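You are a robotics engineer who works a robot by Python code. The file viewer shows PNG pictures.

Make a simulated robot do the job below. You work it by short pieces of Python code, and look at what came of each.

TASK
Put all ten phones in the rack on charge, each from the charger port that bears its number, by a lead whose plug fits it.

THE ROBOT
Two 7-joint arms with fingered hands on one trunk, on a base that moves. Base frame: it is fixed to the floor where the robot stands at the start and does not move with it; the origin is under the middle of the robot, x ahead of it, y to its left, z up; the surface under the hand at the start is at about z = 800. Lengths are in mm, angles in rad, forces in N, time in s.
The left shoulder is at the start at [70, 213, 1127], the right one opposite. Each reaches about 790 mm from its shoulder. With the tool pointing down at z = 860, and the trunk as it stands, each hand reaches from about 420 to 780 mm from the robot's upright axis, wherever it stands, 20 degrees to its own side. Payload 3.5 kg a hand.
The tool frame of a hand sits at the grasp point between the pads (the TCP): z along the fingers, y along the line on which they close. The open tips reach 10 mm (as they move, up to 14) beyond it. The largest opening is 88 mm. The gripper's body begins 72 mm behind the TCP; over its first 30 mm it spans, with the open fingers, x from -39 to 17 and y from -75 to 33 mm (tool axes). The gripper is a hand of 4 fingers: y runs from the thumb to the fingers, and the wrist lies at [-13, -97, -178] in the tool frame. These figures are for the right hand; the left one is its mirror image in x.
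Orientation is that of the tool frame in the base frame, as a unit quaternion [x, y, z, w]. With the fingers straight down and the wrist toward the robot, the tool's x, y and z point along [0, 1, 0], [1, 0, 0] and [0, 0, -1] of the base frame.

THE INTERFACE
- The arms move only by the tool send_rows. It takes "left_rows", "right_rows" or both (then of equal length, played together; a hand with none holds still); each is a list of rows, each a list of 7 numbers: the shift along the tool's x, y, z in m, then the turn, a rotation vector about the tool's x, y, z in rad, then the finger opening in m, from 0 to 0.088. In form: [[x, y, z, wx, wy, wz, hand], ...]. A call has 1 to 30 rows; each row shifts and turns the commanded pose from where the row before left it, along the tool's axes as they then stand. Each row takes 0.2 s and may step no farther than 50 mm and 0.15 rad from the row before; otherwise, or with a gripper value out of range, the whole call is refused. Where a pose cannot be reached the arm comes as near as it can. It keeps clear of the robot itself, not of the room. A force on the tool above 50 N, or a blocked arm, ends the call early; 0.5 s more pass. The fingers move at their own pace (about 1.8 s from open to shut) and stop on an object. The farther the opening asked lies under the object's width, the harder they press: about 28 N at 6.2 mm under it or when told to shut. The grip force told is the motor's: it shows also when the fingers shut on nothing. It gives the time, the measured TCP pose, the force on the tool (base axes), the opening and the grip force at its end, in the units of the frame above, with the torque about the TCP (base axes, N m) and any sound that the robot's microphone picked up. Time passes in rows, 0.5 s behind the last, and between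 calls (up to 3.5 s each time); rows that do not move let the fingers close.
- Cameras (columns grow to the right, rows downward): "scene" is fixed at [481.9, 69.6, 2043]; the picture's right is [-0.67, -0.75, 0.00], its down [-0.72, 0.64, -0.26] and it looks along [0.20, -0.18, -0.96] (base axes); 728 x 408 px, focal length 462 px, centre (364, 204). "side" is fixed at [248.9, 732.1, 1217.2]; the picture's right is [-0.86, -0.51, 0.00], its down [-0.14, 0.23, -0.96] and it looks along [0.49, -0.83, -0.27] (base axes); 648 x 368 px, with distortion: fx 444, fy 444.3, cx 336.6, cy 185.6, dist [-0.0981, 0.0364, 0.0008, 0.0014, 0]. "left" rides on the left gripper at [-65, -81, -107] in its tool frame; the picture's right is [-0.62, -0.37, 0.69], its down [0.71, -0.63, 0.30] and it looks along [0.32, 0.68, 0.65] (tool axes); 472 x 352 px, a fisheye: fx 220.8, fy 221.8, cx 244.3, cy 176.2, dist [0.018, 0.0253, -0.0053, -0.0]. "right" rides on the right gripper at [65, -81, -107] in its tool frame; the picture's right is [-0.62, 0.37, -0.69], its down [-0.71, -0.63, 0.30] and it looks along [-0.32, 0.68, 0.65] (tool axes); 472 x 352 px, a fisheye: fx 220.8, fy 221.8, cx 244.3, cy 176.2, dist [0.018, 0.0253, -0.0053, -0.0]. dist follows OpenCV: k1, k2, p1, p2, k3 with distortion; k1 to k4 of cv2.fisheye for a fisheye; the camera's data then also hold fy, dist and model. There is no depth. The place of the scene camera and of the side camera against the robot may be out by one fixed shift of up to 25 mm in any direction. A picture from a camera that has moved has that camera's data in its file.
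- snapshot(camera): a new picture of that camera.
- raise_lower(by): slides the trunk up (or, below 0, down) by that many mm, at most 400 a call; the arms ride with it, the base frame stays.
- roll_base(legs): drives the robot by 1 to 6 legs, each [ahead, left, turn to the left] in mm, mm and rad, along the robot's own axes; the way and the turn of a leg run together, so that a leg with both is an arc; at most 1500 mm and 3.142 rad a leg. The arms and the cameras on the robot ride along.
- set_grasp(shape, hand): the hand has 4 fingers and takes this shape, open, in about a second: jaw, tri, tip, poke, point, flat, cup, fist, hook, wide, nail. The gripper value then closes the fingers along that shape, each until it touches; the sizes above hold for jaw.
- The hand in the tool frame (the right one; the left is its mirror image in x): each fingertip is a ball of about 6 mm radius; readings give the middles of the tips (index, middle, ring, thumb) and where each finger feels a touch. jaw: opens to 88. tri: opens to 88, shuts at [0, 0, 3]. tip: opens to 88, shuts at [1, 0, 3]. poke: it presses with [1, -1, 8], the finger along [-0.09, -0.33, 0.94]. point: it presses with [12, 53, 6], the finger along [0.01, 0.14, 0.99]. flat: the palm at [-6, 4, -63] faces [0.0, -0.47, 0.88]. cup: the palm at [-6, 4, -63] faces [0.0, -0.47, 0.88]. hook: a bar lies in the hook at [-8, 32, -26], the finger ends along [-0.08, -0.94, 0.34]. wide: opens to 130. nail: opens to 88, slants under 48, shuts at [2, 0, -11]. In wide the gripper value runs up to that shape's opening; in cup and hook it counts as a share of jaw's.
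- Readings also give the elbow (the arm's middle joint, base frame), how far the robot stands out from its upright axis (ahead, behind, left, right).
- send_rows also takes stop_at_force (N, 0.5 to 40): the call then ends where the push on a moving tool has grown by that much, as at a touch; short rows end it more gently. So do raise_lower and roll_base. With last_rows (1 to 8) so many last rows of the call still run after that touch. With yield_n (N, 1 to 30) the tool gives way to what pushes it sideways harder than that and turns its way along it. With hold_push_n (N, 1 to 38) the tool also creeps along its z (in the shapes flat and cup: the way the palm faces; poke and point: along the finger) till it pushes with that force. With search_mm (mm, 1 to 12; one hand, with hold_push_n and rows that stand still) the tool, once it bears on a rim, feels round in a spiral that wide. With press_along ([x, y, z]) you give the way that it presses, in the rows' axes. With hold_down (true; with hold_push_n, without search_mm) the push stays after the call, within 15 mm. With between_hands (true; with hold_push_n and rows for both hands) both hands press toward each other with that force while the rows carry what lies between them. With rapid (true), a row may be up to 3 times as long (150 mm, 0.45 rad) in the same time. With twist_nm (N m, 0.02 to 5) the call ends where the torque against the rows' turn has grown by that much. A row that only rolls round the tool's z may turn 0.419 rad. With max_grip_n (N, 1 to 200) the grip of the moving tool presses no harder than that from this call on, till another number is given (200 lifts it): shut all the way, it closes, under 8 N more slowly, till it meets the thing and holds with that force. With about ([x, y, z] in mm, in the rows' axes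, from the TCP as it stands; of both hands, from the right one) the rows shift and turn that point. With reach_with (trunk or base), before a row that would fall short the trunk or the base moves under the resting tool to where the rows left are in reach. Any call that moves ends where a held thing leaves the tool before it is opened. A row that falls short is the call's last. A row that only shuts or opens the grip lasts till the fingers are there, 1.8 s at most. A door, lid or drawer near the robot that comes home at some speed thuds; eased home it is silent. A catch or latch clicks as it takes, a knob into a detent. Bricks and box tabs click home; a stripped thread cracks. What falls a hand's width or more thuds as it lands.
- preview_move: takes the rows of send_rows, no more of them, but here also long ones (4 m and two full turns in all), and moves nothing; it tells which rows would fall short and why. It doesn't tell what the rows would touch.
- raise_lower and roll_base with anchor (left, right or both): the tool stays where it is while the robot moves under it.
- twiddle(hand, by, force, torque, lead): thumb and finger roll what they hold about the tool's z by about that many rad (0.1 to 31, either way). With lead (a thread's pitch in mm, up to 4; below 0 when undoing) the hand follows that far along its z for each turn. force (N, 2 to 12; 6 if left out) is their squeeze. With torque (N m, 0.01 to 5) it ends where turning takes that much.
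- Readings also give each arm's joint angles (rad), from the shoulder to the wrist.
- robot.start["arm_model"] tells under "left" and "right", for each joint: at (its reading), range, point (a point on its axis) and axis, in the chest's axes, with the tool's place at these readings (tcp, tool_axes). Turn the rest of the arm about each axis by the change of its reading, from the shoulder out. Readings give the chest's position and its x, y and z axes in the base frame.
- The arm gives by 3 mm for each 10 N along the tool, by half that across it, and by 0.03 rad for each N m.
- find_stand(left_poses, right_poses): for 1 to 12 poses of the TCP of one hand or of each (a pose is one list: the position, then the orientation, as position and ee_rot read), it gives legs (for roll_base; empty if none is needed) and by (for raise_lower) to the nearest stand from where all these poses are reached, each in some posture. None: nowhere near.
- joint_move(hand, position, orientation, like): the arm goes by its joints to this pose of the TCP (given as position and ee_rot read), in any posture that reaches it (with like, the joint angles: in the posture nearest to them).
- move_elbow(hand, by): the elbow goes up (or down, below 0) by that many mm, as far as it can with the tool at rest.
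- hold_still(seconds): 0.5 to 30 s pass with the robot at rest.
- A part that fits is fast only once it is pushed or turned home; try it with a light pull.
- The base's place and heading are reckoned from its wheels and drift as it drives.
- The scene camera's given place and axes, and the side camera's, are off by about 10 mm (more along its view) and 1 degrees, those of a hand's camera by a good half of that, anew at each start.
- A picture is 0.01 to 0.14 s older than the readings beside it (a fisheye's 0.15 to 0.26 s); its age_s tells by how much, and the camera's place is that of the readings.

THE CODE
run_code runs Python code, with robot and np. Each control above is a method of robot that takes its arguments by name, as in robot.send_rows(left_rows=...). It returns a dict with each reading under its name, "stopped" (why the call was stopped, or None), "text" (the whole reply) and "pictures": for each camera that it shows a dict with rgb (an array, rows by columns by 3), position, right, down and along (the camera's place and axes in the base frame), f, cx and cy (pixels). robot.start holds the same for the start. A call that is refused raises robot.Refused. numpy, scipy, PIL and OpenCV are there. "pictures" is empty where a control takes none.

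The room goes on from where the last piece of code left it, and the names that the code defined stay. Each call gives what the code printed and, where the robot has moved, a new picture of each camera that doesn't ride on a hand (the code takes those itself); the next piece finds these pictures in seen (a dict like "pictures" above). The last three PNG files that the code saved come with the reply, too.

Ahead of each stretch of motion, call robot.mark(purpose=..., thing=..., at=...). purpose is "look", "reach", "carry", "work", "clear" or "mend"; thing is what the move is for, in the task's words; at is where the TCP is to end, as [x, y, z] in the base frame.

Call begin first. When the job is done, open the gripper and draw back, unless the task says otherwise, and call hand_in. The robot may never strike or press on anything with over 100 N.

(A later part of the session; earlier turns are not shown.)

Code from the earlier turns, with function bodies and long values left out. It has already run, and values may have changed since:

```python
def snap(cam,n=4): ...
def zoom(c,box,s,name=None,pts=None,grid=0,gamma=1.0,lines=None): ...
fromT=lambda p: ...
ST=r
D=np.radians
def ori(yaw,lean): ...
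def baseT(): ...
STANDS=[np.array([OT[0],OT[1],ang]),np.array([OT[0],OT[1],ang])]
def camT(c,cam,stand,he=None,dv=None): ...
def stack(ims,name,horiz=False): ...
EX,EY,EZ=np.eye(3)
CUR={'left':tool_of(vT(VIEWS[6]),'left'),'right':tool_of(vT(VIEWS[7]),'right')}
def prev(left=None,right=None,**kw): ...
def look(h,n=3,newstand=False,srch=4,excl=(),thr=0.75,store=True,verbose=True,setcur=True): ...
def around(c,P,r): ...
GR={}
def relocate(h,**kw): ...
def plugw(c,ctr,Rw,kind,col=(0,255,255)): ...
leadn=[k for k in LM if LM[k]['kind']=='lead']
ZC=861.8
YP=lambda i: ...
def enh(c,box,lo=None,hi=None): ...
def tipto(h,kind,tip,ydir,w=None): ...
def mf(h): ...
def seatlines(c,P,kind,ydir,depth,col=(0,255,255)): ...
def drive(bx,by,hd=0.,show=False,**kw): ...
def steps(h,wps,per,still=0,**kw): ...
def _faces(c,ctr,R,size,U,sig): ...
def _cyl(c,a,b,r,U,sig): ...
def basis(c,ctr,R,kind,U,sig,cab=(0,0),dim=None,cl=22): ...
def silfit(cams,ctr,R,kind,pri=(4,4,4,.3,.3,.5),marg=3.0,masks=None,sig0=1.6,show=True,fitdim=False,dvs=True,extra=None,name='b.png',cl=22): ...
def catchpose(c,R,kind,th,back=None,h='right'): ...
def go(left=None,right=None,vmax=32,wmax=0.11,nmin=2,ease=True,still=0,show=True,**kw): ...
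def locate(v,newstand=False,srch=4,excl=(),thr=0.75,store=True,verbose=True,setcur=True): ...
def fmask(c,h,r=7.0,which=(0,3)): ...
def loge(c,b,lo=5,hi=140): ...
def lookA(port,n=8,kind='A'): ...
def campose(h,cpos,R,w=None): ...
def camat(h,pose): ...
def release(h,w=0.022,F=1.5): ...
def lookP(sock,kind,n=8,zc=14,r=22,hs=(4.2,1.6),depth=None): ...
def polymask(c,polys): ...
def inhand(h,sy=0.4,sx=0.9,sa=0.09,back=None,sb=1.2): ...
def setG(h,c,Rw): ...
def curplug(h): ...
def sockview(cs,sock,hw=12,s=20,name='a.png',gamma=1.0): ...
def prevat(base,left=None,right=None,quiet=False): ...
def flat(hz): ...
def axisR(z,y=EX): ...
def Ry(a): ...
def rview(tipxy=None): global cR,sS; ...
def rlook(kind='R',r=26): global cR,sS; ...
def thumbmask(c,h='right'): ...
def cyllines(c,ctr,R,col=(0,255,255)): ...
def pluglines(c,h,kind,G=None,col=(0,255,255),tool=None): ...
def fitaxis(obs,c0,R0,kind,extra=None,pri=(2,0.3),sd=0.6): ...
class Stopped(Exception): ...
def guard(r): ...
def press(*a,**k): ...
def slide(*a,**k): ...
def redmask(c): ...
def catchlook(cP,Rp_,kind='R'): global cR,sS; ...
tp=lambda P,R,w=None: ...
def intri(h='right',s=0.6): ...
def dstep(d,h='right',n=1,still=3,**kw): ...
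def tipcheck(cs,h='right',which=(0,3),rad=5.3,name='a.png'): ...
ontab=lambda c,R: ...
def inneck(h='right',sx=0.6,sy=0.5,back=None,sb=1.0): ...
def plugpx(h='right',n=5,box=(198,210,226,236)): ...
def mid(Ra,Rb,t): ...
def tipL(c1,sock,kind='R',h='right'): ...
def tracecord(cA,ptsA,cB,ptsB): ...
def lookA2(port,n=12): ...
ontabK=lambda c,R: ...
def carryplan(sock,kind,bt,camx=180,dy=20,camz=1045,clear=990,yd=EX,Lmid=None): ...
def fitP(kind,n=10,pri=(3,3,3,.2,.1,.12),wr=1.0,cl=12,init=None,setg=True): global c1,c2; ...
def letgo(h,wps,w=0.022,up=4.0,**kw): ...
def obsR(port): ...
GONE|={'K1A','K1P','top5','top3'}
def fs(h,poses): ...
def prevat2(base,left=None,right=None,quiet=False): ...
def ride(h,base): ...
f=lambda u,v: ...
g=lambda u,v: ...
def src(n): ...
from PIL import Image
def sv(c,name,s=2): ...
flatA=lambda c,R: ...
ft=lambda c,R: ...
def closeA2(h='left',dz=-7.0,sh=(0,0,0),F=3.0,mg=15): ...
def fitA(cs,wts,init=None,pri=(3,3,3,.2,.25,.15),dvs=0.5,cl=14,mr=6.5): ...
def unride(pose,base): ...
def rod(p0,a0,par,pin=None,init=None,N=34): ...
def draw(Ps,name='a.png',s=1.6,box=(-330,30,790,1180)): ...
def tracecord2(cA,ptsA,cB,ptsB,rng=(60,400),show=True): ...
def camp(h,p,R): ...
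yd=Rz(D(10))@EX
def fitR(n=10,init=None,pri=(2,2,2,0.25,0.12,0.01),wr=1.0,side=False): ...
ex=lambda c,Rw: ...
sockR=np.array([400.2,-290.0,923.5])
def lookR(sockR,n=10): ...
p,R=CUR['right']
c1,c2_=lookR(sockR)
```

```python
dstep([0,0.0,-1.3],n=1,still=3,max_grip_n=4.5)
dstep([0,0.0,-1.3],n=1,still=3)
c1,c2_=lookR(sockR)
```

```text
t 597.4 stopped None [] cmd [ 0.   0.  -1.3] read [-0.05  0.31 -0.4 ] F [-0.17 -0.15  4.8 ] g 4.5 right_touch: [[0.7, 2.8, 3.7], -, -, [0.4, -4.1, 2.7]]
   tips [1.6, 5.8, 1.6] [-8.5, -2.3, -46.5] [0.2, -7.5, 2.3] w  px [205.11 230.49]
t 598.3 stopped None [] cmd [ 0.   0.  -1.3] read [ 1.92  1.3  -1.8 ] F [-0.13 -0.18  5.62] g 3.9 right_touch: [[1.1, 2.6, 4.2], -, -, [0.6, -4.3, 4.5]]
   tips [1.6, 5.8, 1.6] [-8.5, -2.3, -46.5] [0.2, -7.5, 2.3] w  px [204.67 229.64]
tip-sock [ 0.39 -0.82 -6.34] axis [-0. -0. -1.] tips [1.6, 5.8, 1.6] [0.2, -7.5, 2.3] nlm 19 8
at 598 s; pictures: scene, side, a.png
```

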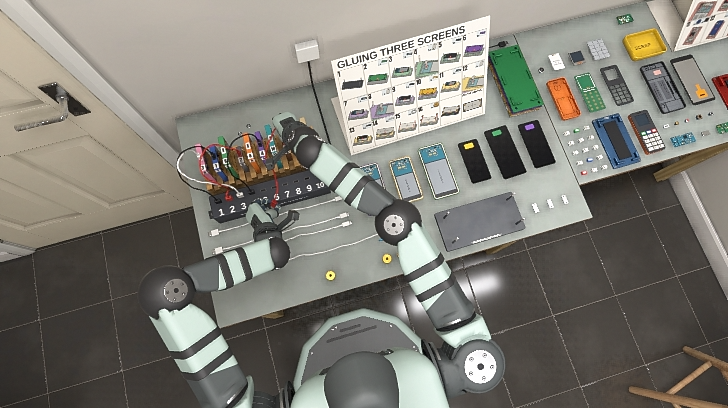

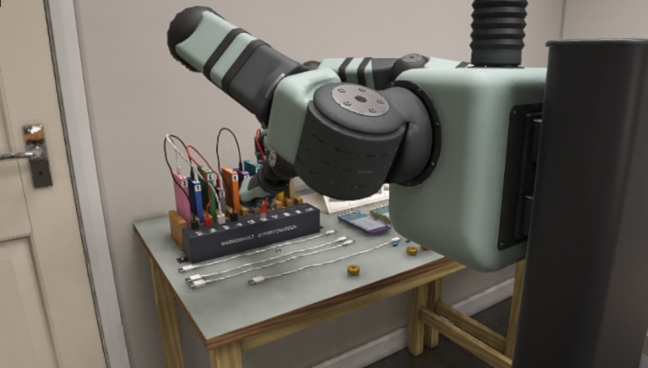

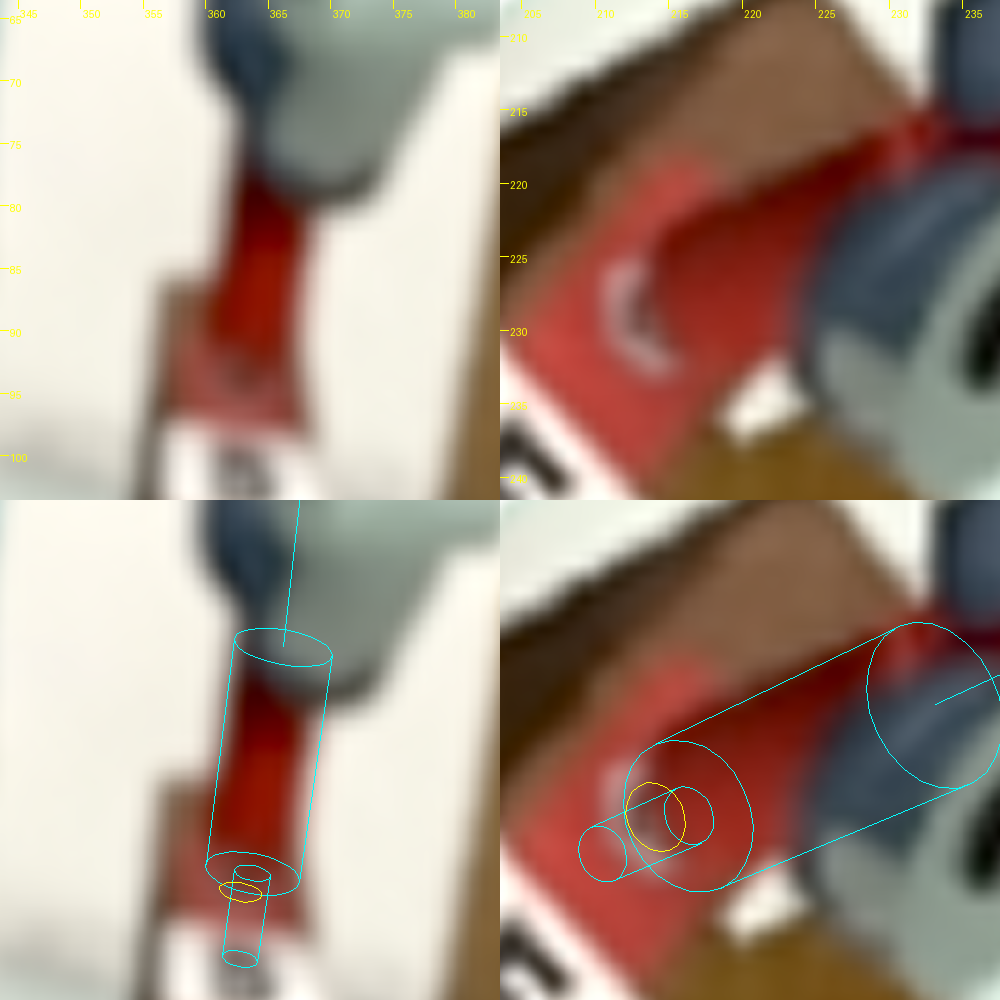

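```python
def pushsteps(h='right',n=5,dz=1.4,Fmax=13.5,d=(0,0)):
    for i in range(n):
        r=dstep([d[0],d[1],-dz],h=h,n=1,still=2);F=mf(h)
        if 'heard' in r['text']: print('HEARD',[l for l in r['text'].split('\n') if 'heard' in l]);return True
        if F[2]>Fmax or np.hypot(*F[:2])>2.2: break
    return False
ok=pushsteps(n=5)
c1,c2_=lookR(sockR)
```

```text
t 599.0 stopped None [] cmd [ 0.   0.  -1.4] read [-1.25 -0.18  0.3 ] F [-0.15  0.01  6.34] g 4.5 right_touch: [[0.5, 2.7, 4.0], -, -, [1.0, -3.2, 3.6]]
   tips [1.3, 6.0, 2.7] [-8.5, -2.3, -46.5] [0.2, -7.5, 2.3] w  px [205.57 229.71]
t 599.7 stopped None [] cmd [ 0.   0.  -1.4] read [-0.13 -0.63 -0.2 ] F [-0.17 -0.05  8.1 ] g 3.8 right_touch: [[0.7, 2.4, 4.6], -, -, [1.4, -5.2, 3.8]]
   tips [1.3, 6.0, 2.7] [-8.5, -2.3, -46.5] [0.2, -7.5, 2.3] w  px [206.92 230.06]
t 600.4 stopped None [] cmd [ 0.   0.  -1.4] read [-1.16  0.53 -1.5 ] F [-0.22  0.15  9.54] g 4.2 right_touch: [[1.4, 2.9, 4.5], -, -, [1.3, -4.0, 3.3]]
   tips [1.3, 6.0, 2.7] [-8.5, -2.3, -46.5] [0.2, -7.5, 2.3] w  px [207.4  229.81]
t 601.6 stopped None ['heard: snap'] cmd [ 0.   0.  -1.4] read [ 1.25  0.18 -2.2 ] F [-0.03 -0.06  9.47] g 4.5 right_touch: [[1.1, 2.6, 4.2], -, -, [1.3, -4.3, 3.8]]
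   tips [1.3, 6.0, 2.7] [-8.5, -2.3, -46.5] [0.2, -7.5, 2.3] w  px [209.37 229.61]
HEARD ['heard: snap']
tip-sock [ -0.44   0.34 -10.25] axis [-0.  0. -1.] tips [1.3, 6.0, 2.7] [0.2, -7.5, 2.3] nlm 20 8
at 602 s; pictures: scene, side, a.png
```

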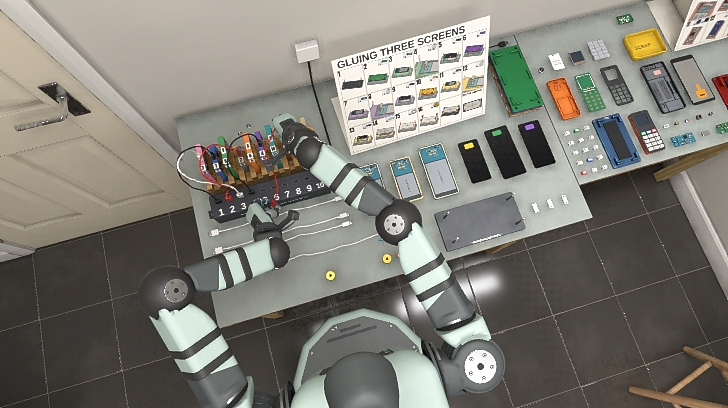

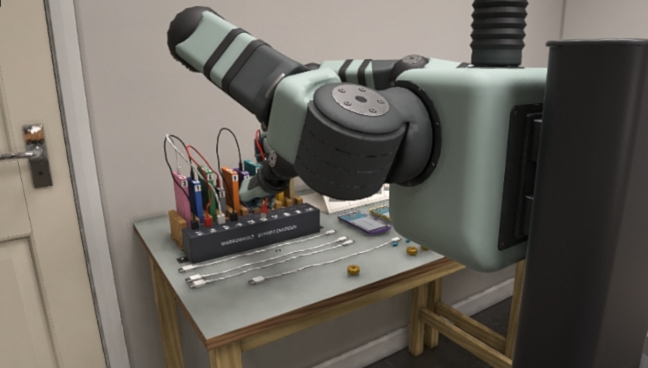

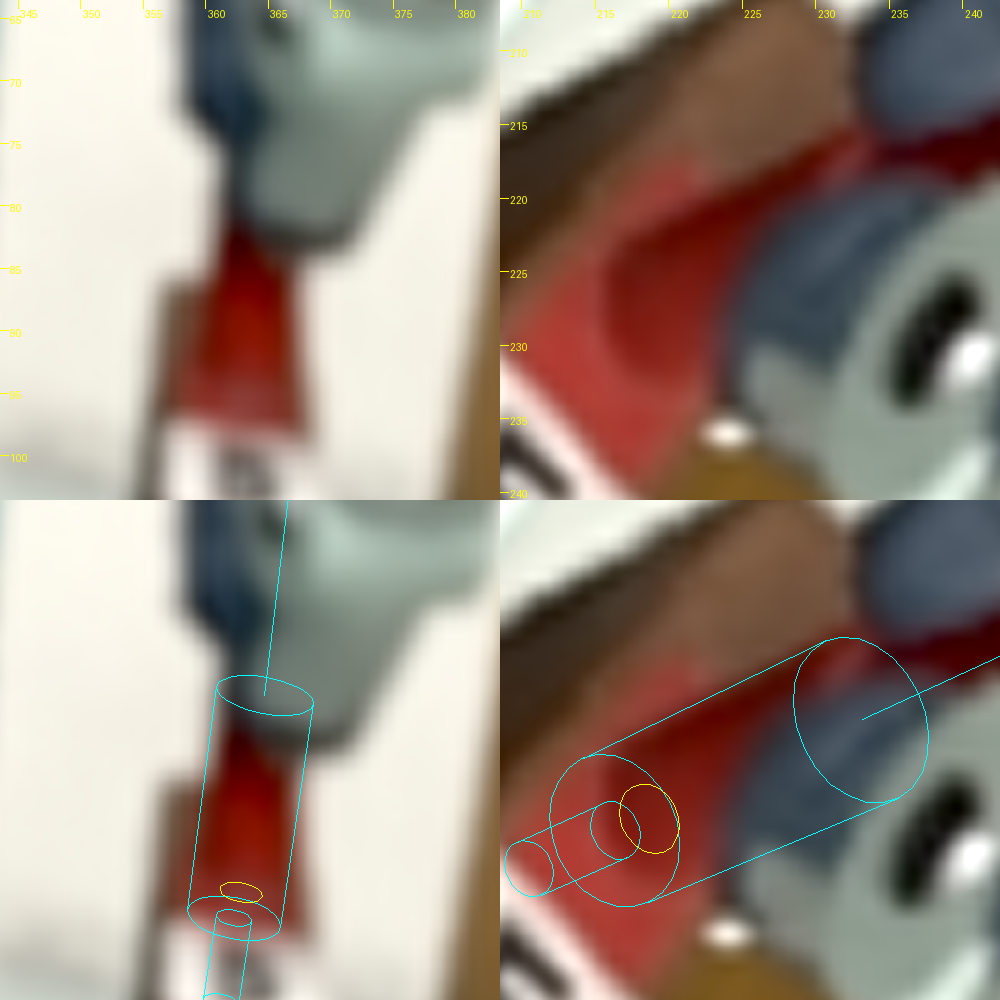

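```python
dstep([0,0,-1.2],n=1,still=3)
c1b,c2b=lookR(sockR)
def seatcmp(c,sock,kind,depths,box_r=14,s=18):
    b=around(c,sock+[0,0,10],box_r);e=enh(c,b)
    return stack([zoom(e,b,s,gamma=0.8)]+[zoom(e,b,s,gamma=0.8,lines=seatlines(c,sock,kind,EX,d)) for d in depths],None,True)
stack([seatcmp(c1b,sockR,'R',(6.5,8)),seatcmp(c2b,sockR,'R',(6.5,8))],'b.png')
```

```text
t 602.4 stopped None [] cmd [ 0.   0.  -1.2] read [ 0.58 -0.27 -0.5 ] F [-0.41  0.01  7.84] g 4.6 right_touch: [[0.1, 3.8, 3.3], -, -, [1.2, -5.3, 3.2]]
   tips [1.3, 6.0, 2.7] [-8.5, -2.3, -46.5] [0.2, -7.5, 2.3] w  px [209.86 229.88]
tip-sock [  0.44   0.55 -11.5 ] axis [-0.  0. -1.] tips [1.3, 6.0, 2.7] [0.2, -7.5, 2.3] nlm 20 8
at 602 s; pictures: scene, side, a.png, b.png
```

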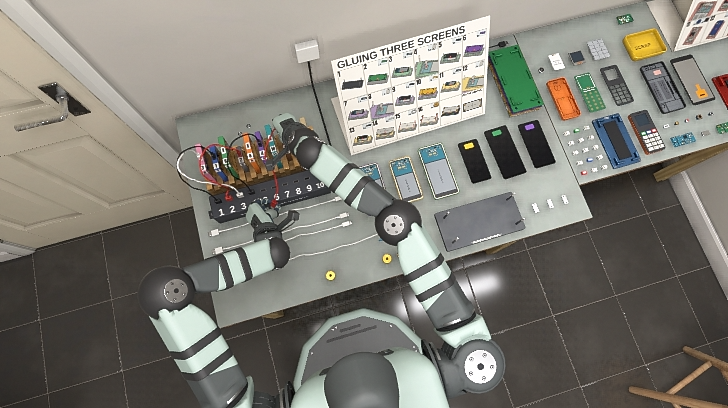

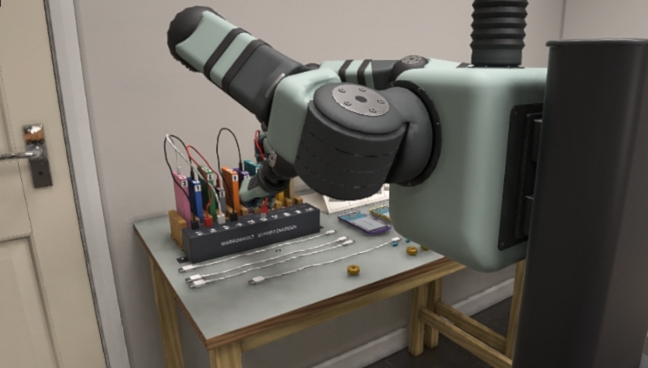

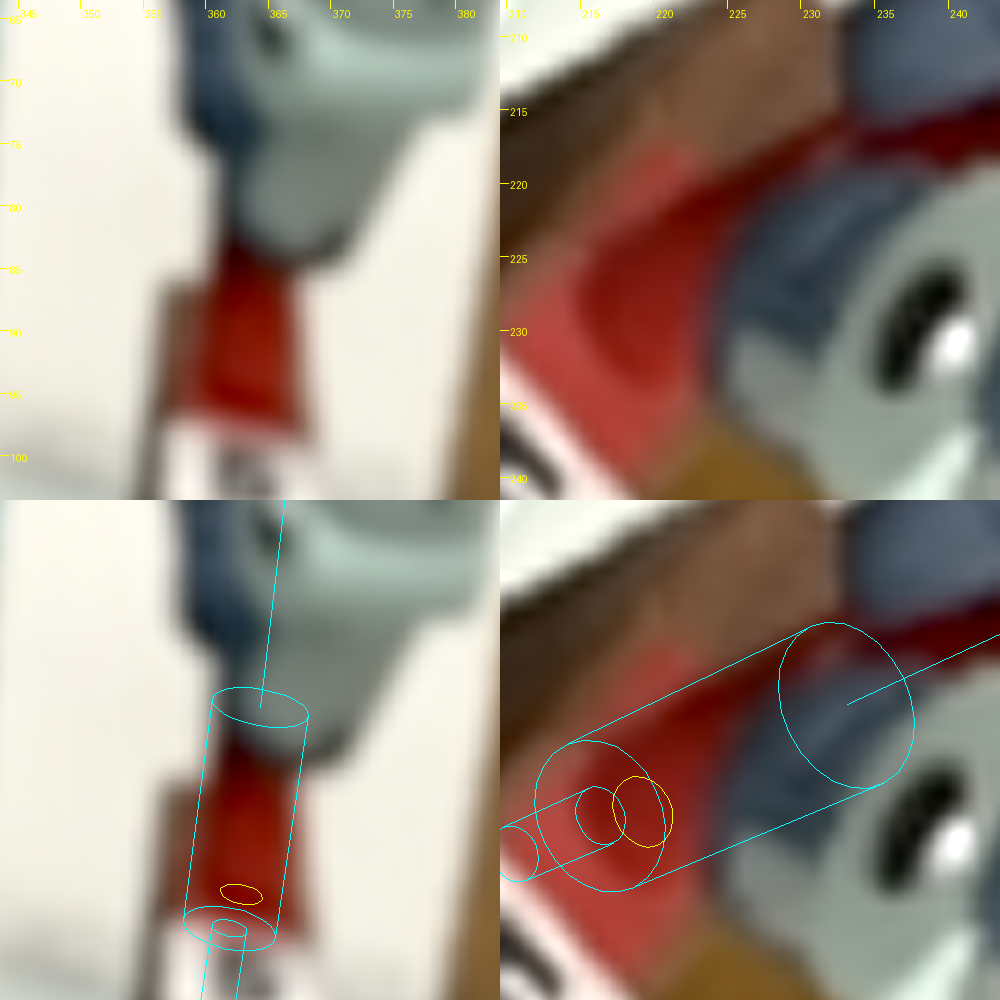

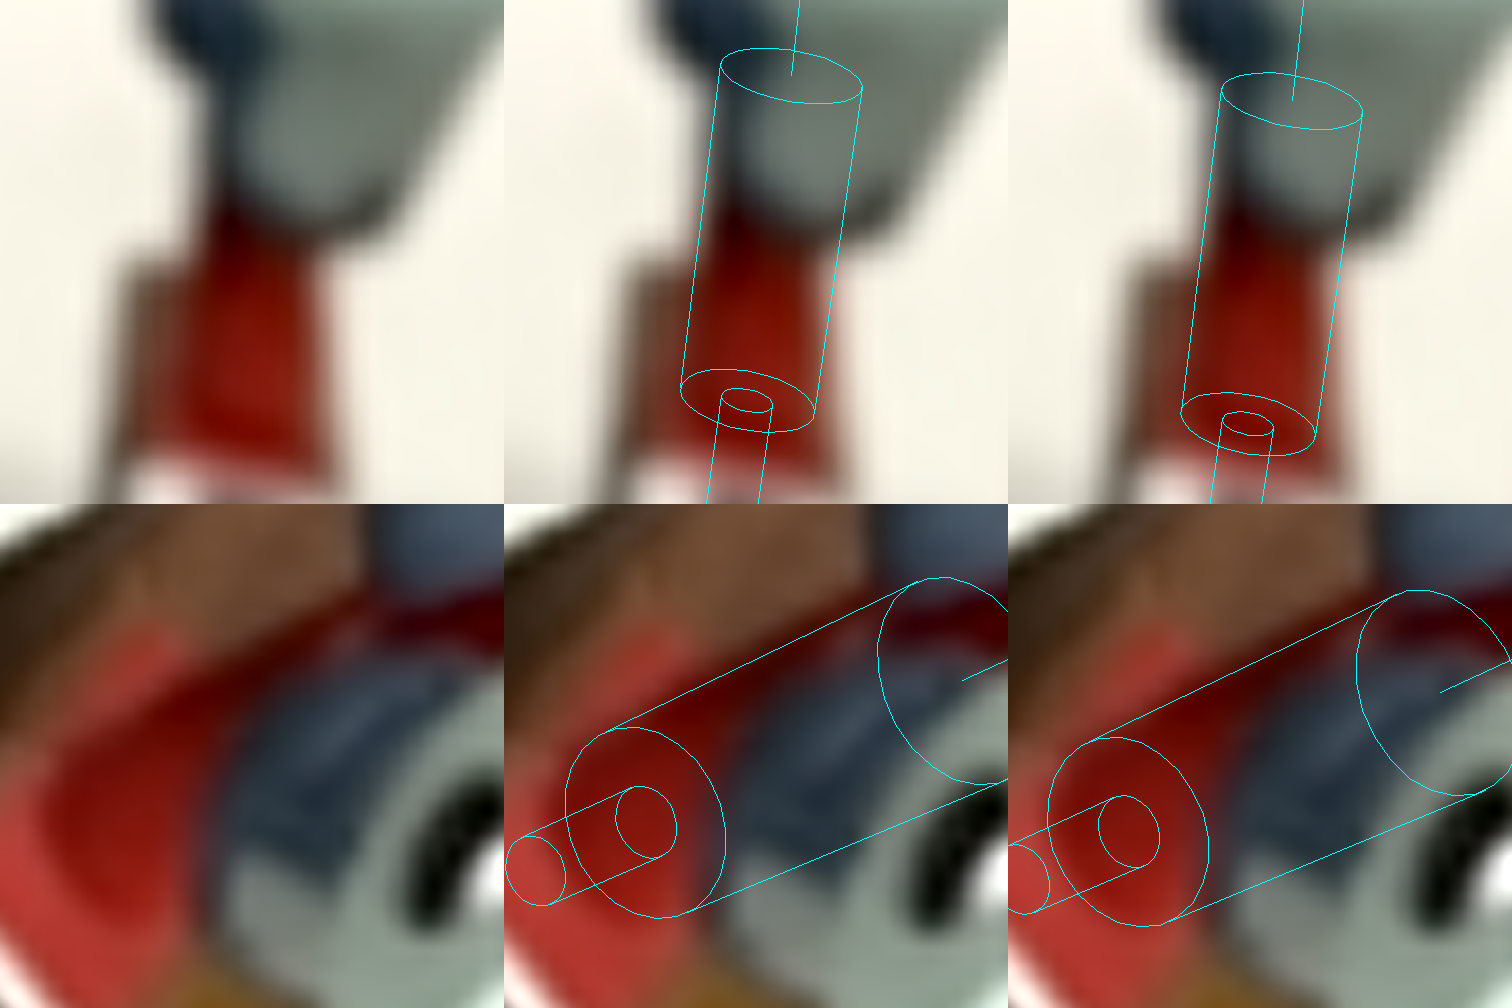

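```python
dstep([0,0,-1.5],n=1,still=3)
c1c,c2c=lookR(sockR)
stack([seatcmp(c1c,sockR,'R',(8,)),seatcmp(c2c,sockR,'R',(8,))],'b.png')
```

```text
t 603.3 stopped None [] cmd [ 0.   0.  -1.5] read [-1.07 -0.09 -1.1 ] F [0.07 0.21 7.98] g 4.5 right_touch: [[1.3, 2.3, 4.2], -, -, [1.3, -5.3, 3.9]]
   tips [1.3, 6.0, 2.7] [-8.5, -2.3, -46.5] [0.2, -7.5, 2.3] w  px [210.08 229.44]
tip-sock [  0.44   0.01 -12.52] axis [-0.  0. -1.] tips [1.3, 6.0, 2.7] [0.2, -7.5, 2.3] nlm 19 7
at 603 s; pictures: scene, side, a.png, b.png
```

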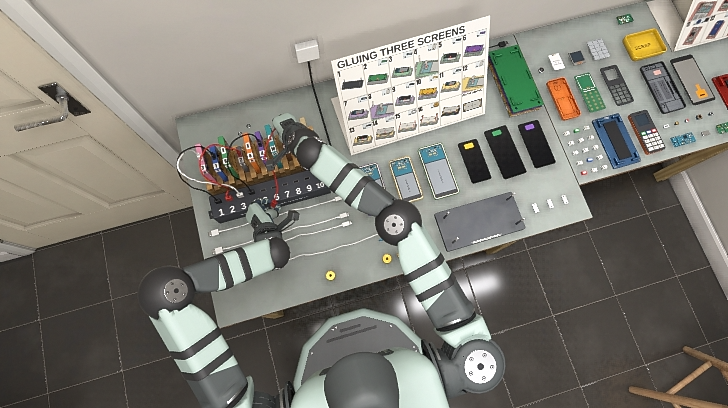

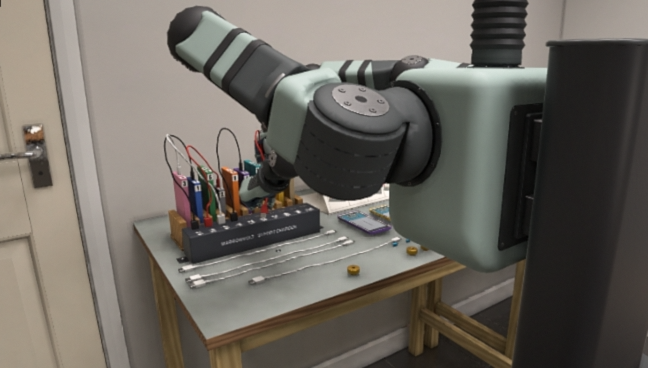

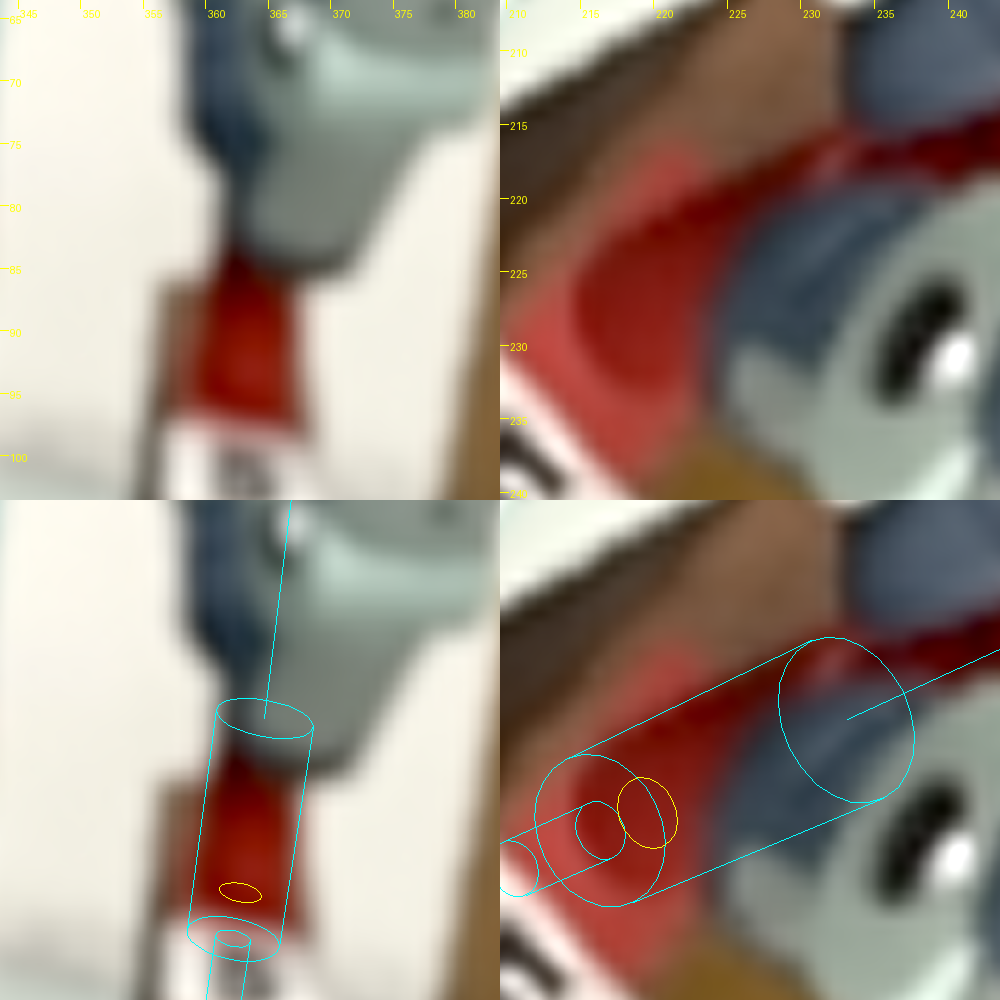

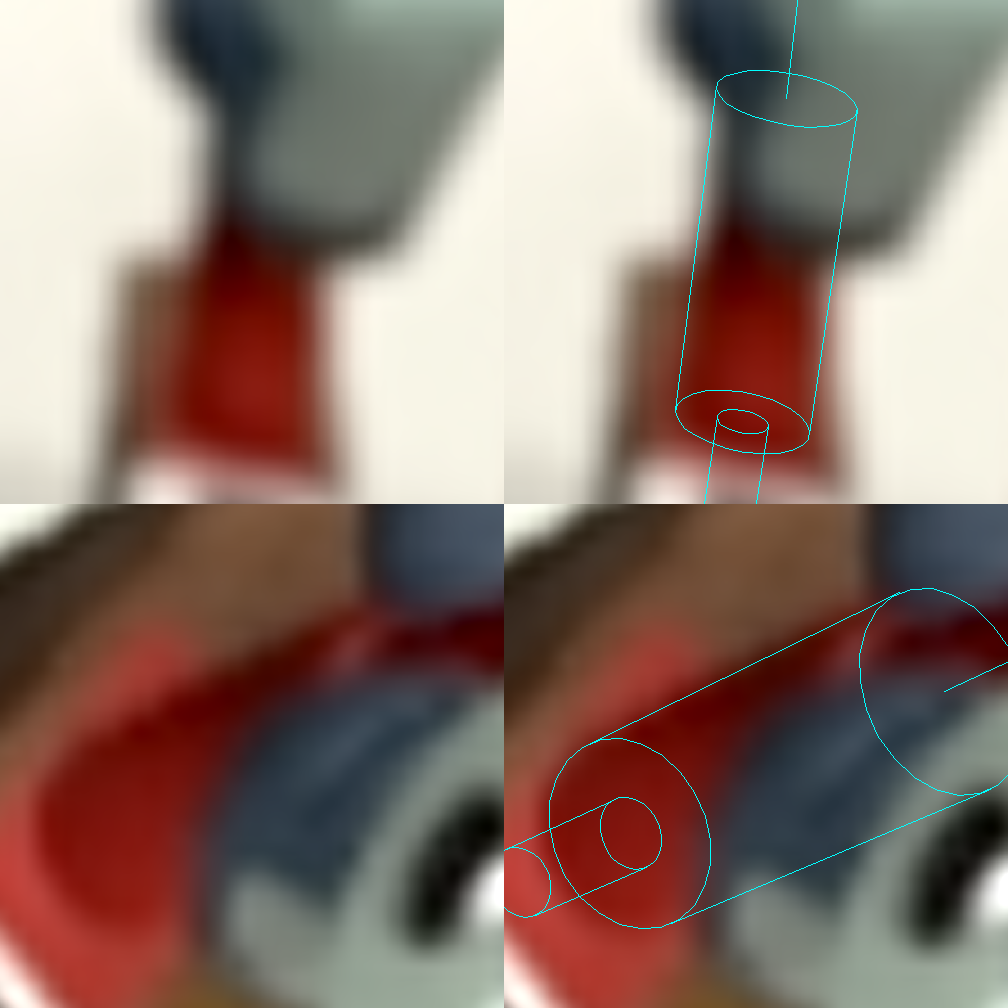

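```python
GONE.add('top7');GONE.add('R0A');GONE.add('R0P')
port=np.array([308,YP(5),ZC]);print(port,GR['left'])
p,R=CUR['right']
Robs=campose('right',[200,port[1]-175,1030],ori(D(40),D(10)),0.024);print(Robs[0])
WR=[(p+[-1,-10,14],R,0.022),(p+[-15,-35,50],R,0.022),(np.array([330,-360,985.]),mid(R,Robs[1],0.6),0.023),Robs]
Lh=tipto('left','A',port+[0,0,6],EY);print(Lh[0],Lh[1][:,2])
pl,Rl=CUR['left']
WL=[(pl+[2,0,1],Rl,None),(pl+[6,2,4],mid(Rl,Lh[1],0.15),None),(0.3*pl+0.7*Lh[0]+[0,0,14],mid(Rl,Lh[1],0.8),None),Lh]
r=prev(left=WL+[tipto('left','A',port-[0,0,12],EY)],right=WR+[WR[-1]],vmax=26)
```

```text
[ 308.   -200.01  861.8 ] (array([3.82, 0.36, 9.8 ]), array([[ 0.48,  0.02,  0.88],
       [ 0.1 ,  0.99, -0.08],
       [-0.87,  0.12,  0.47]]))
[ 289.02 -357.77  916.99]
[ 301.33 -201.66  893.87] [ 0.87  0.12 -0.47]
14 ["left hand would fall short: row 11, 12, 13, 14 (row 11: the arm would meet the robot's body; short by 5.0 mm and 0.035 rad; another posture of the arm reaches the last pose; with reach_with the robot looks for a place from which the rows are in reach)"]
at 603 s; pictures: scene, side
```

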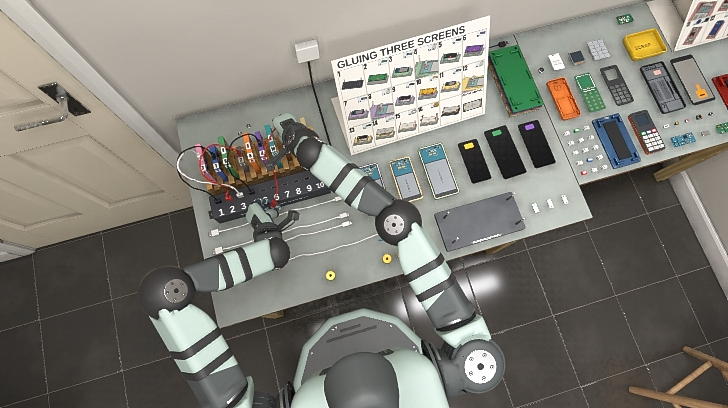

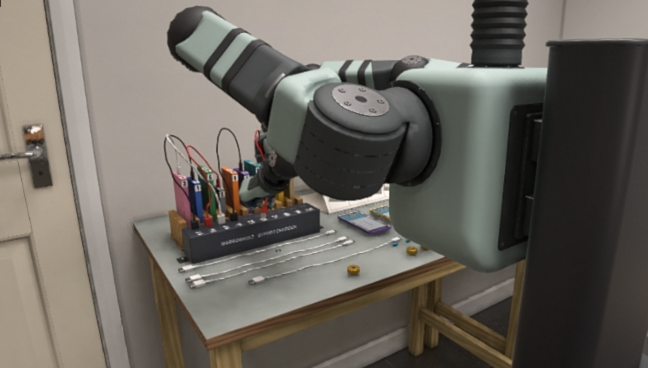

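```python
for b in [(-292,-350),(-305,-350),(-300,-375),(-320,-360),(-300,-400),(-330,-400)]:
    off=np.r_[np.array(b)-baseT()[:2],0]
    prevat(b,left=[(0.3*(pl+off)+0.7*Lh[0]+[0,0,14],mid(Rl,Lh[1],0.8),None),Lh,tipto('left','A',port-[0,0,14],EY)],right=[(p+off+[-15,-35,50],R,0.022),Robs,Robs])
```

```text
(-292, -350) 10 ['every row is in reach']
(-305, -350) 10 ['every row is in reach']
(-300, -375) 10 ['every row is in reach']
(-320, -360) 10 ['every row is in reach']
(-300, -400) 10 ['every row is in reach']
(-330, -400) 10 ['every row is in reach']
at 603 s; pictures: scene, side
```

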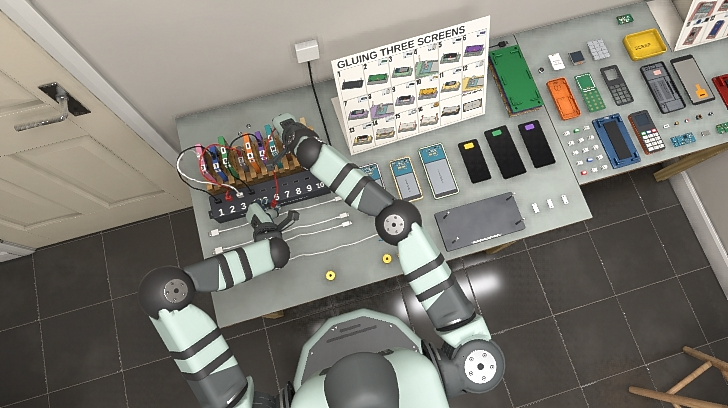

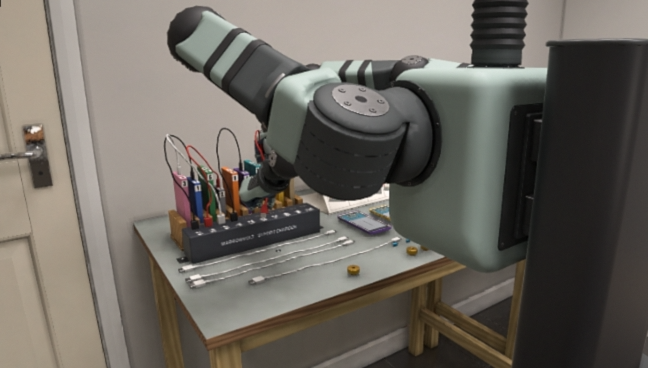

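```python
robot.mark(purpose='clear',thing='red lead, round plug',at=fromT(Robs[0]).tolist())
WR=[(p+[-1,-10,14],R,0.022),(p+[-15,-35,50],R,0.022),(np.array([335,-350,985.]),mid(R,Robs[1],0.6),0.023),(Robs[0]+[10,10,0],Robs[1],0.024)]
r=prev(right=WR,vmax=26)
if 'every row' in r['text']:
    letgo('right',WR,w=0.02,up=5.0,vmax=26)
    robot.mark(purpose='carry',thing='red lead to port 5',at=fromT(Lh[0]).tolist())
    drive(-305,-365)
    cL=relocate('left',excl=leadn);cR=look('right',excl=leadn,store=False)
    Image.fromarray(np.hstack([np.clip(cL['rgb'],0,255),np.clip(cR['rgb'],0,255)]).astype(np.uint8)).resize((1888,704),Image.LANCZOS).save('c.png')
    cR=look('right',10,excl=leadn,store=False,verbose=False);cL=look('left',10,excl=leadn,store=False,verbose=False)
    cA_,RA_=fitA([cL,cR],[1,1],mr=6.5,dvs=0.3)
```

```text
10 ['every row is in reach']
t 605.0 stopped: None []
  right T [ 400.2 -290.4  948.9] F [-0.  -0.1 -0.5] w 18.0 g 0.1 q [ 1.77 -0.12  1.19  0.64  0.86 -0.06 -0.81] 
t 607.9 stopped: None []
  right T [ 298.8 -347.2  918.9] F [-0.4  0.1  0.7] w 21.8 g 0.1 q [ 1.77  0.41  1.28  1.35  0.74 -0.17 -1.14] 
drive: stopped None baseT [-307.42 -364.69   -0.  ] []
left n 16 inl 14 med 0.25 dv [ 0.21 -3.48  0.13] [ 0.71  0.09 -0.13] sd [0.3  0.47 0.36]
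baseT [-307.22 -368.1    -0.  ]
  pinch at [ 240.48 -270.62  902.1 ] was [ 241.44 -268.96  901.66] dR [2.05 0.45 1.93]
right n 15 inl 13 med 0.25 dv [ 0.45  2.49 -2.17] [ 1.9  -1.06 -1.86] sd [0.35 0.35 0.38]
  pinch at [ 286.32 -393.92  913.1 ] was [ 285.72 -397.12  913.83] dR [ 0.95  0.98 -1.02]
ctr [ 240.27 -269.3   895.04] axis [-0.37  0.29 -0.88] width dir [ 0.8   0.59 -0.14] 
 q [ 1.4  -0.76  0.53] [-0.21  4.34  5.55] sd [0.22 0.34 0.44] [1.12 0.62 1.1 ] dim [ 7.2 15.1 19.2] px [ 0.19  0.05 -0.14 -0.13] cost 187.4
tool [ 4.94 -0.29  8.73] 
 [[ 0.41 -0.03  0.91]
 [ 0.2   0.98 -0.06]
 [-0.89  0.21  0.41]] theta 24.09861576846113
at 610 s; pictures: scene, side, c.png, b.png
```

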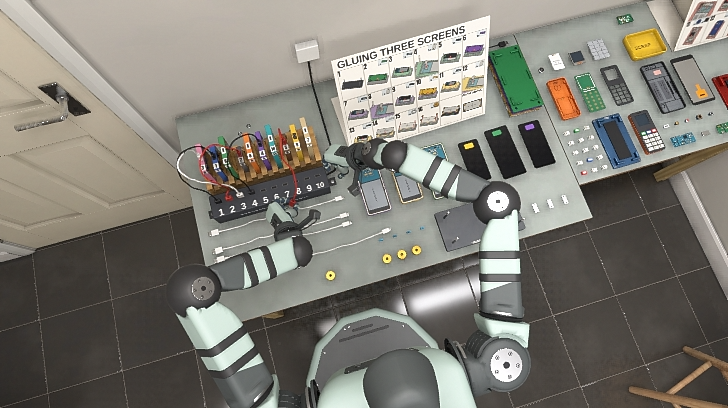

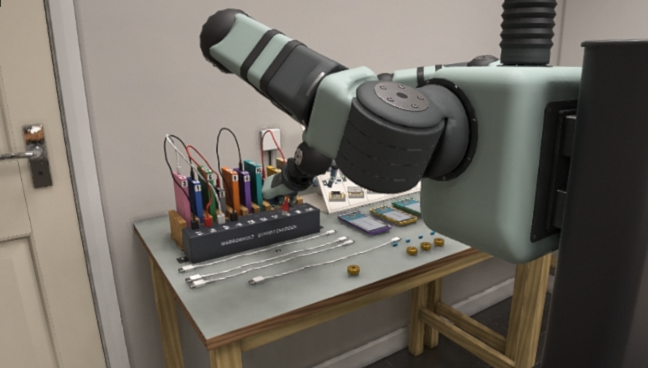

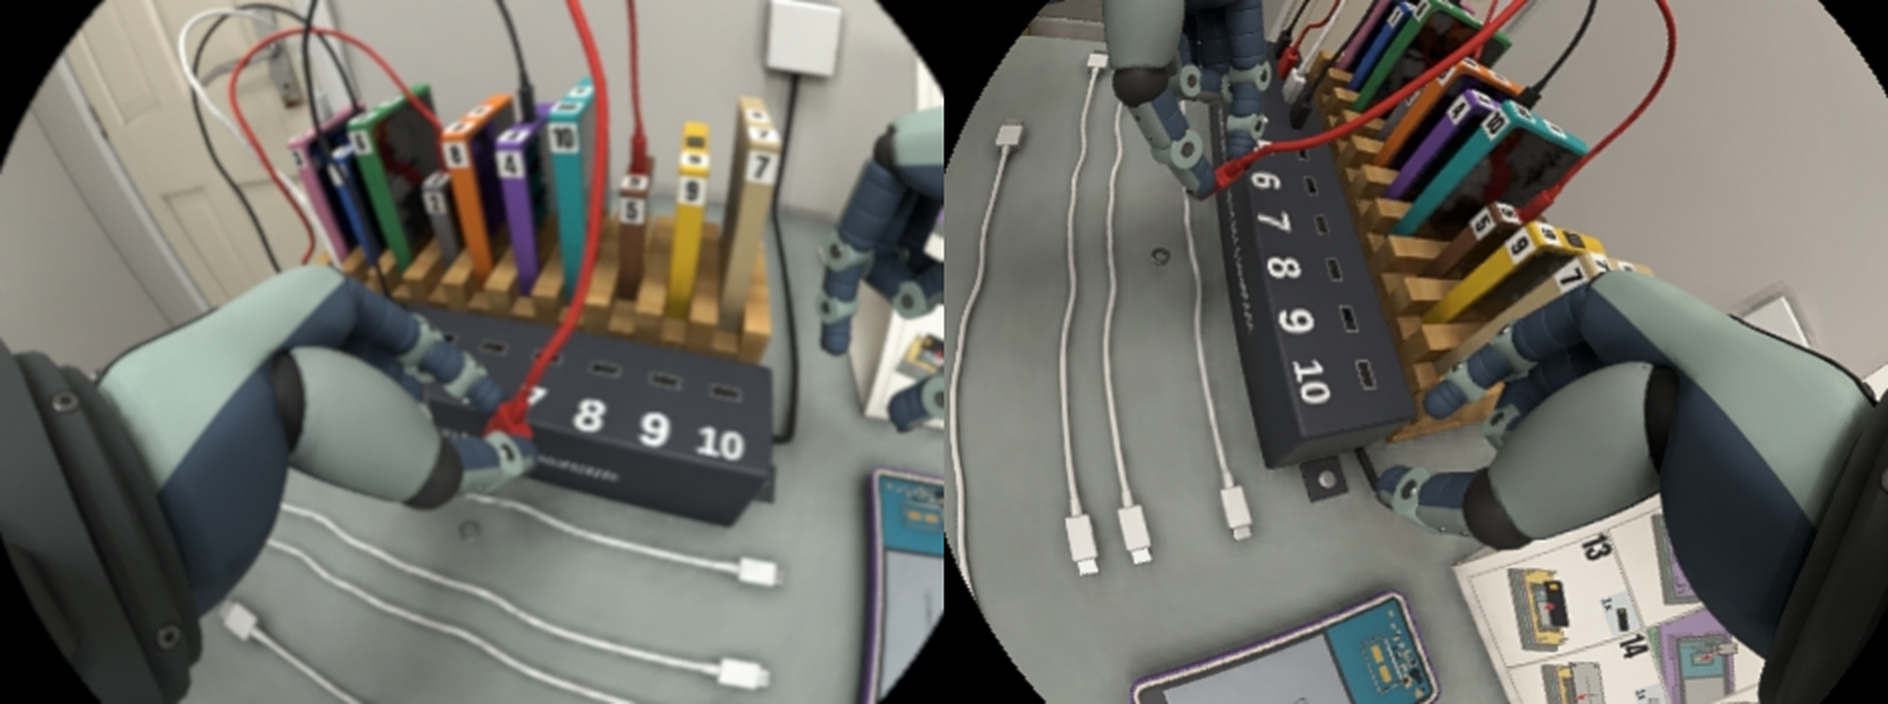

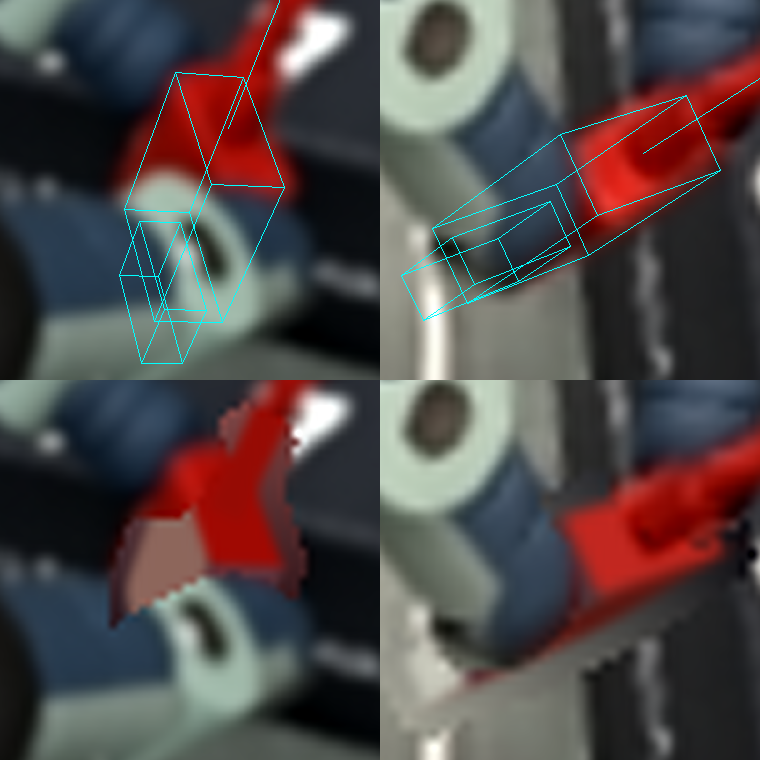

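```python
sS=camT(snap('side',14),'side',STANDS[0])
cA_,RA_=fitA([cL,cR,sS],[1,1,1],init=curplug('left'),mr=6.0,dvs=0.35)
b=around(sS,cA_,30);stack([zoom(enh(sS,b),b,16,grid=5),zoom(enh(sS,b),b,16,lines=plugw(sS,cA_,RA_,'A'))],'a.png',True)
print(ST['left_fingertips'],ST['left_touch'])
```

```text
ctr [ 240.35 -269.24  894.96] axis [-0.37  0.31 -0.88] width dir [ 0.8   0.59 -0.13] 
 q [ 1.37 -0.65  0.58] [-1.1   4.8   4.86] sd [0.23 0.31 0.4 ] [0.89 0.57 1.06] dim [ 7.2 15.1 19.2] px [ 0.15  0.12 -0.08 -0.16  0.35 -0.06] cost 239.5
tool [ 4.97 -0.19  8.8 ] 
 [[ 0.4  -0.04  0.91]
 [ 0.19  0.98 -0.04]
 [-0.89  0.19  0.4 ]] theta 23.79300337214641
[[-0.7, 10.8, 3.2], [7.1, -2.2, -50.3], [20.4, -3.3, -54.6], [1.9, -12.1, 3.5]] [[-0.8, 7.9, 2.9], None, None, [1.0, -8.4, 2.1]]
at 610 s; pictures: b.png, a.png
```

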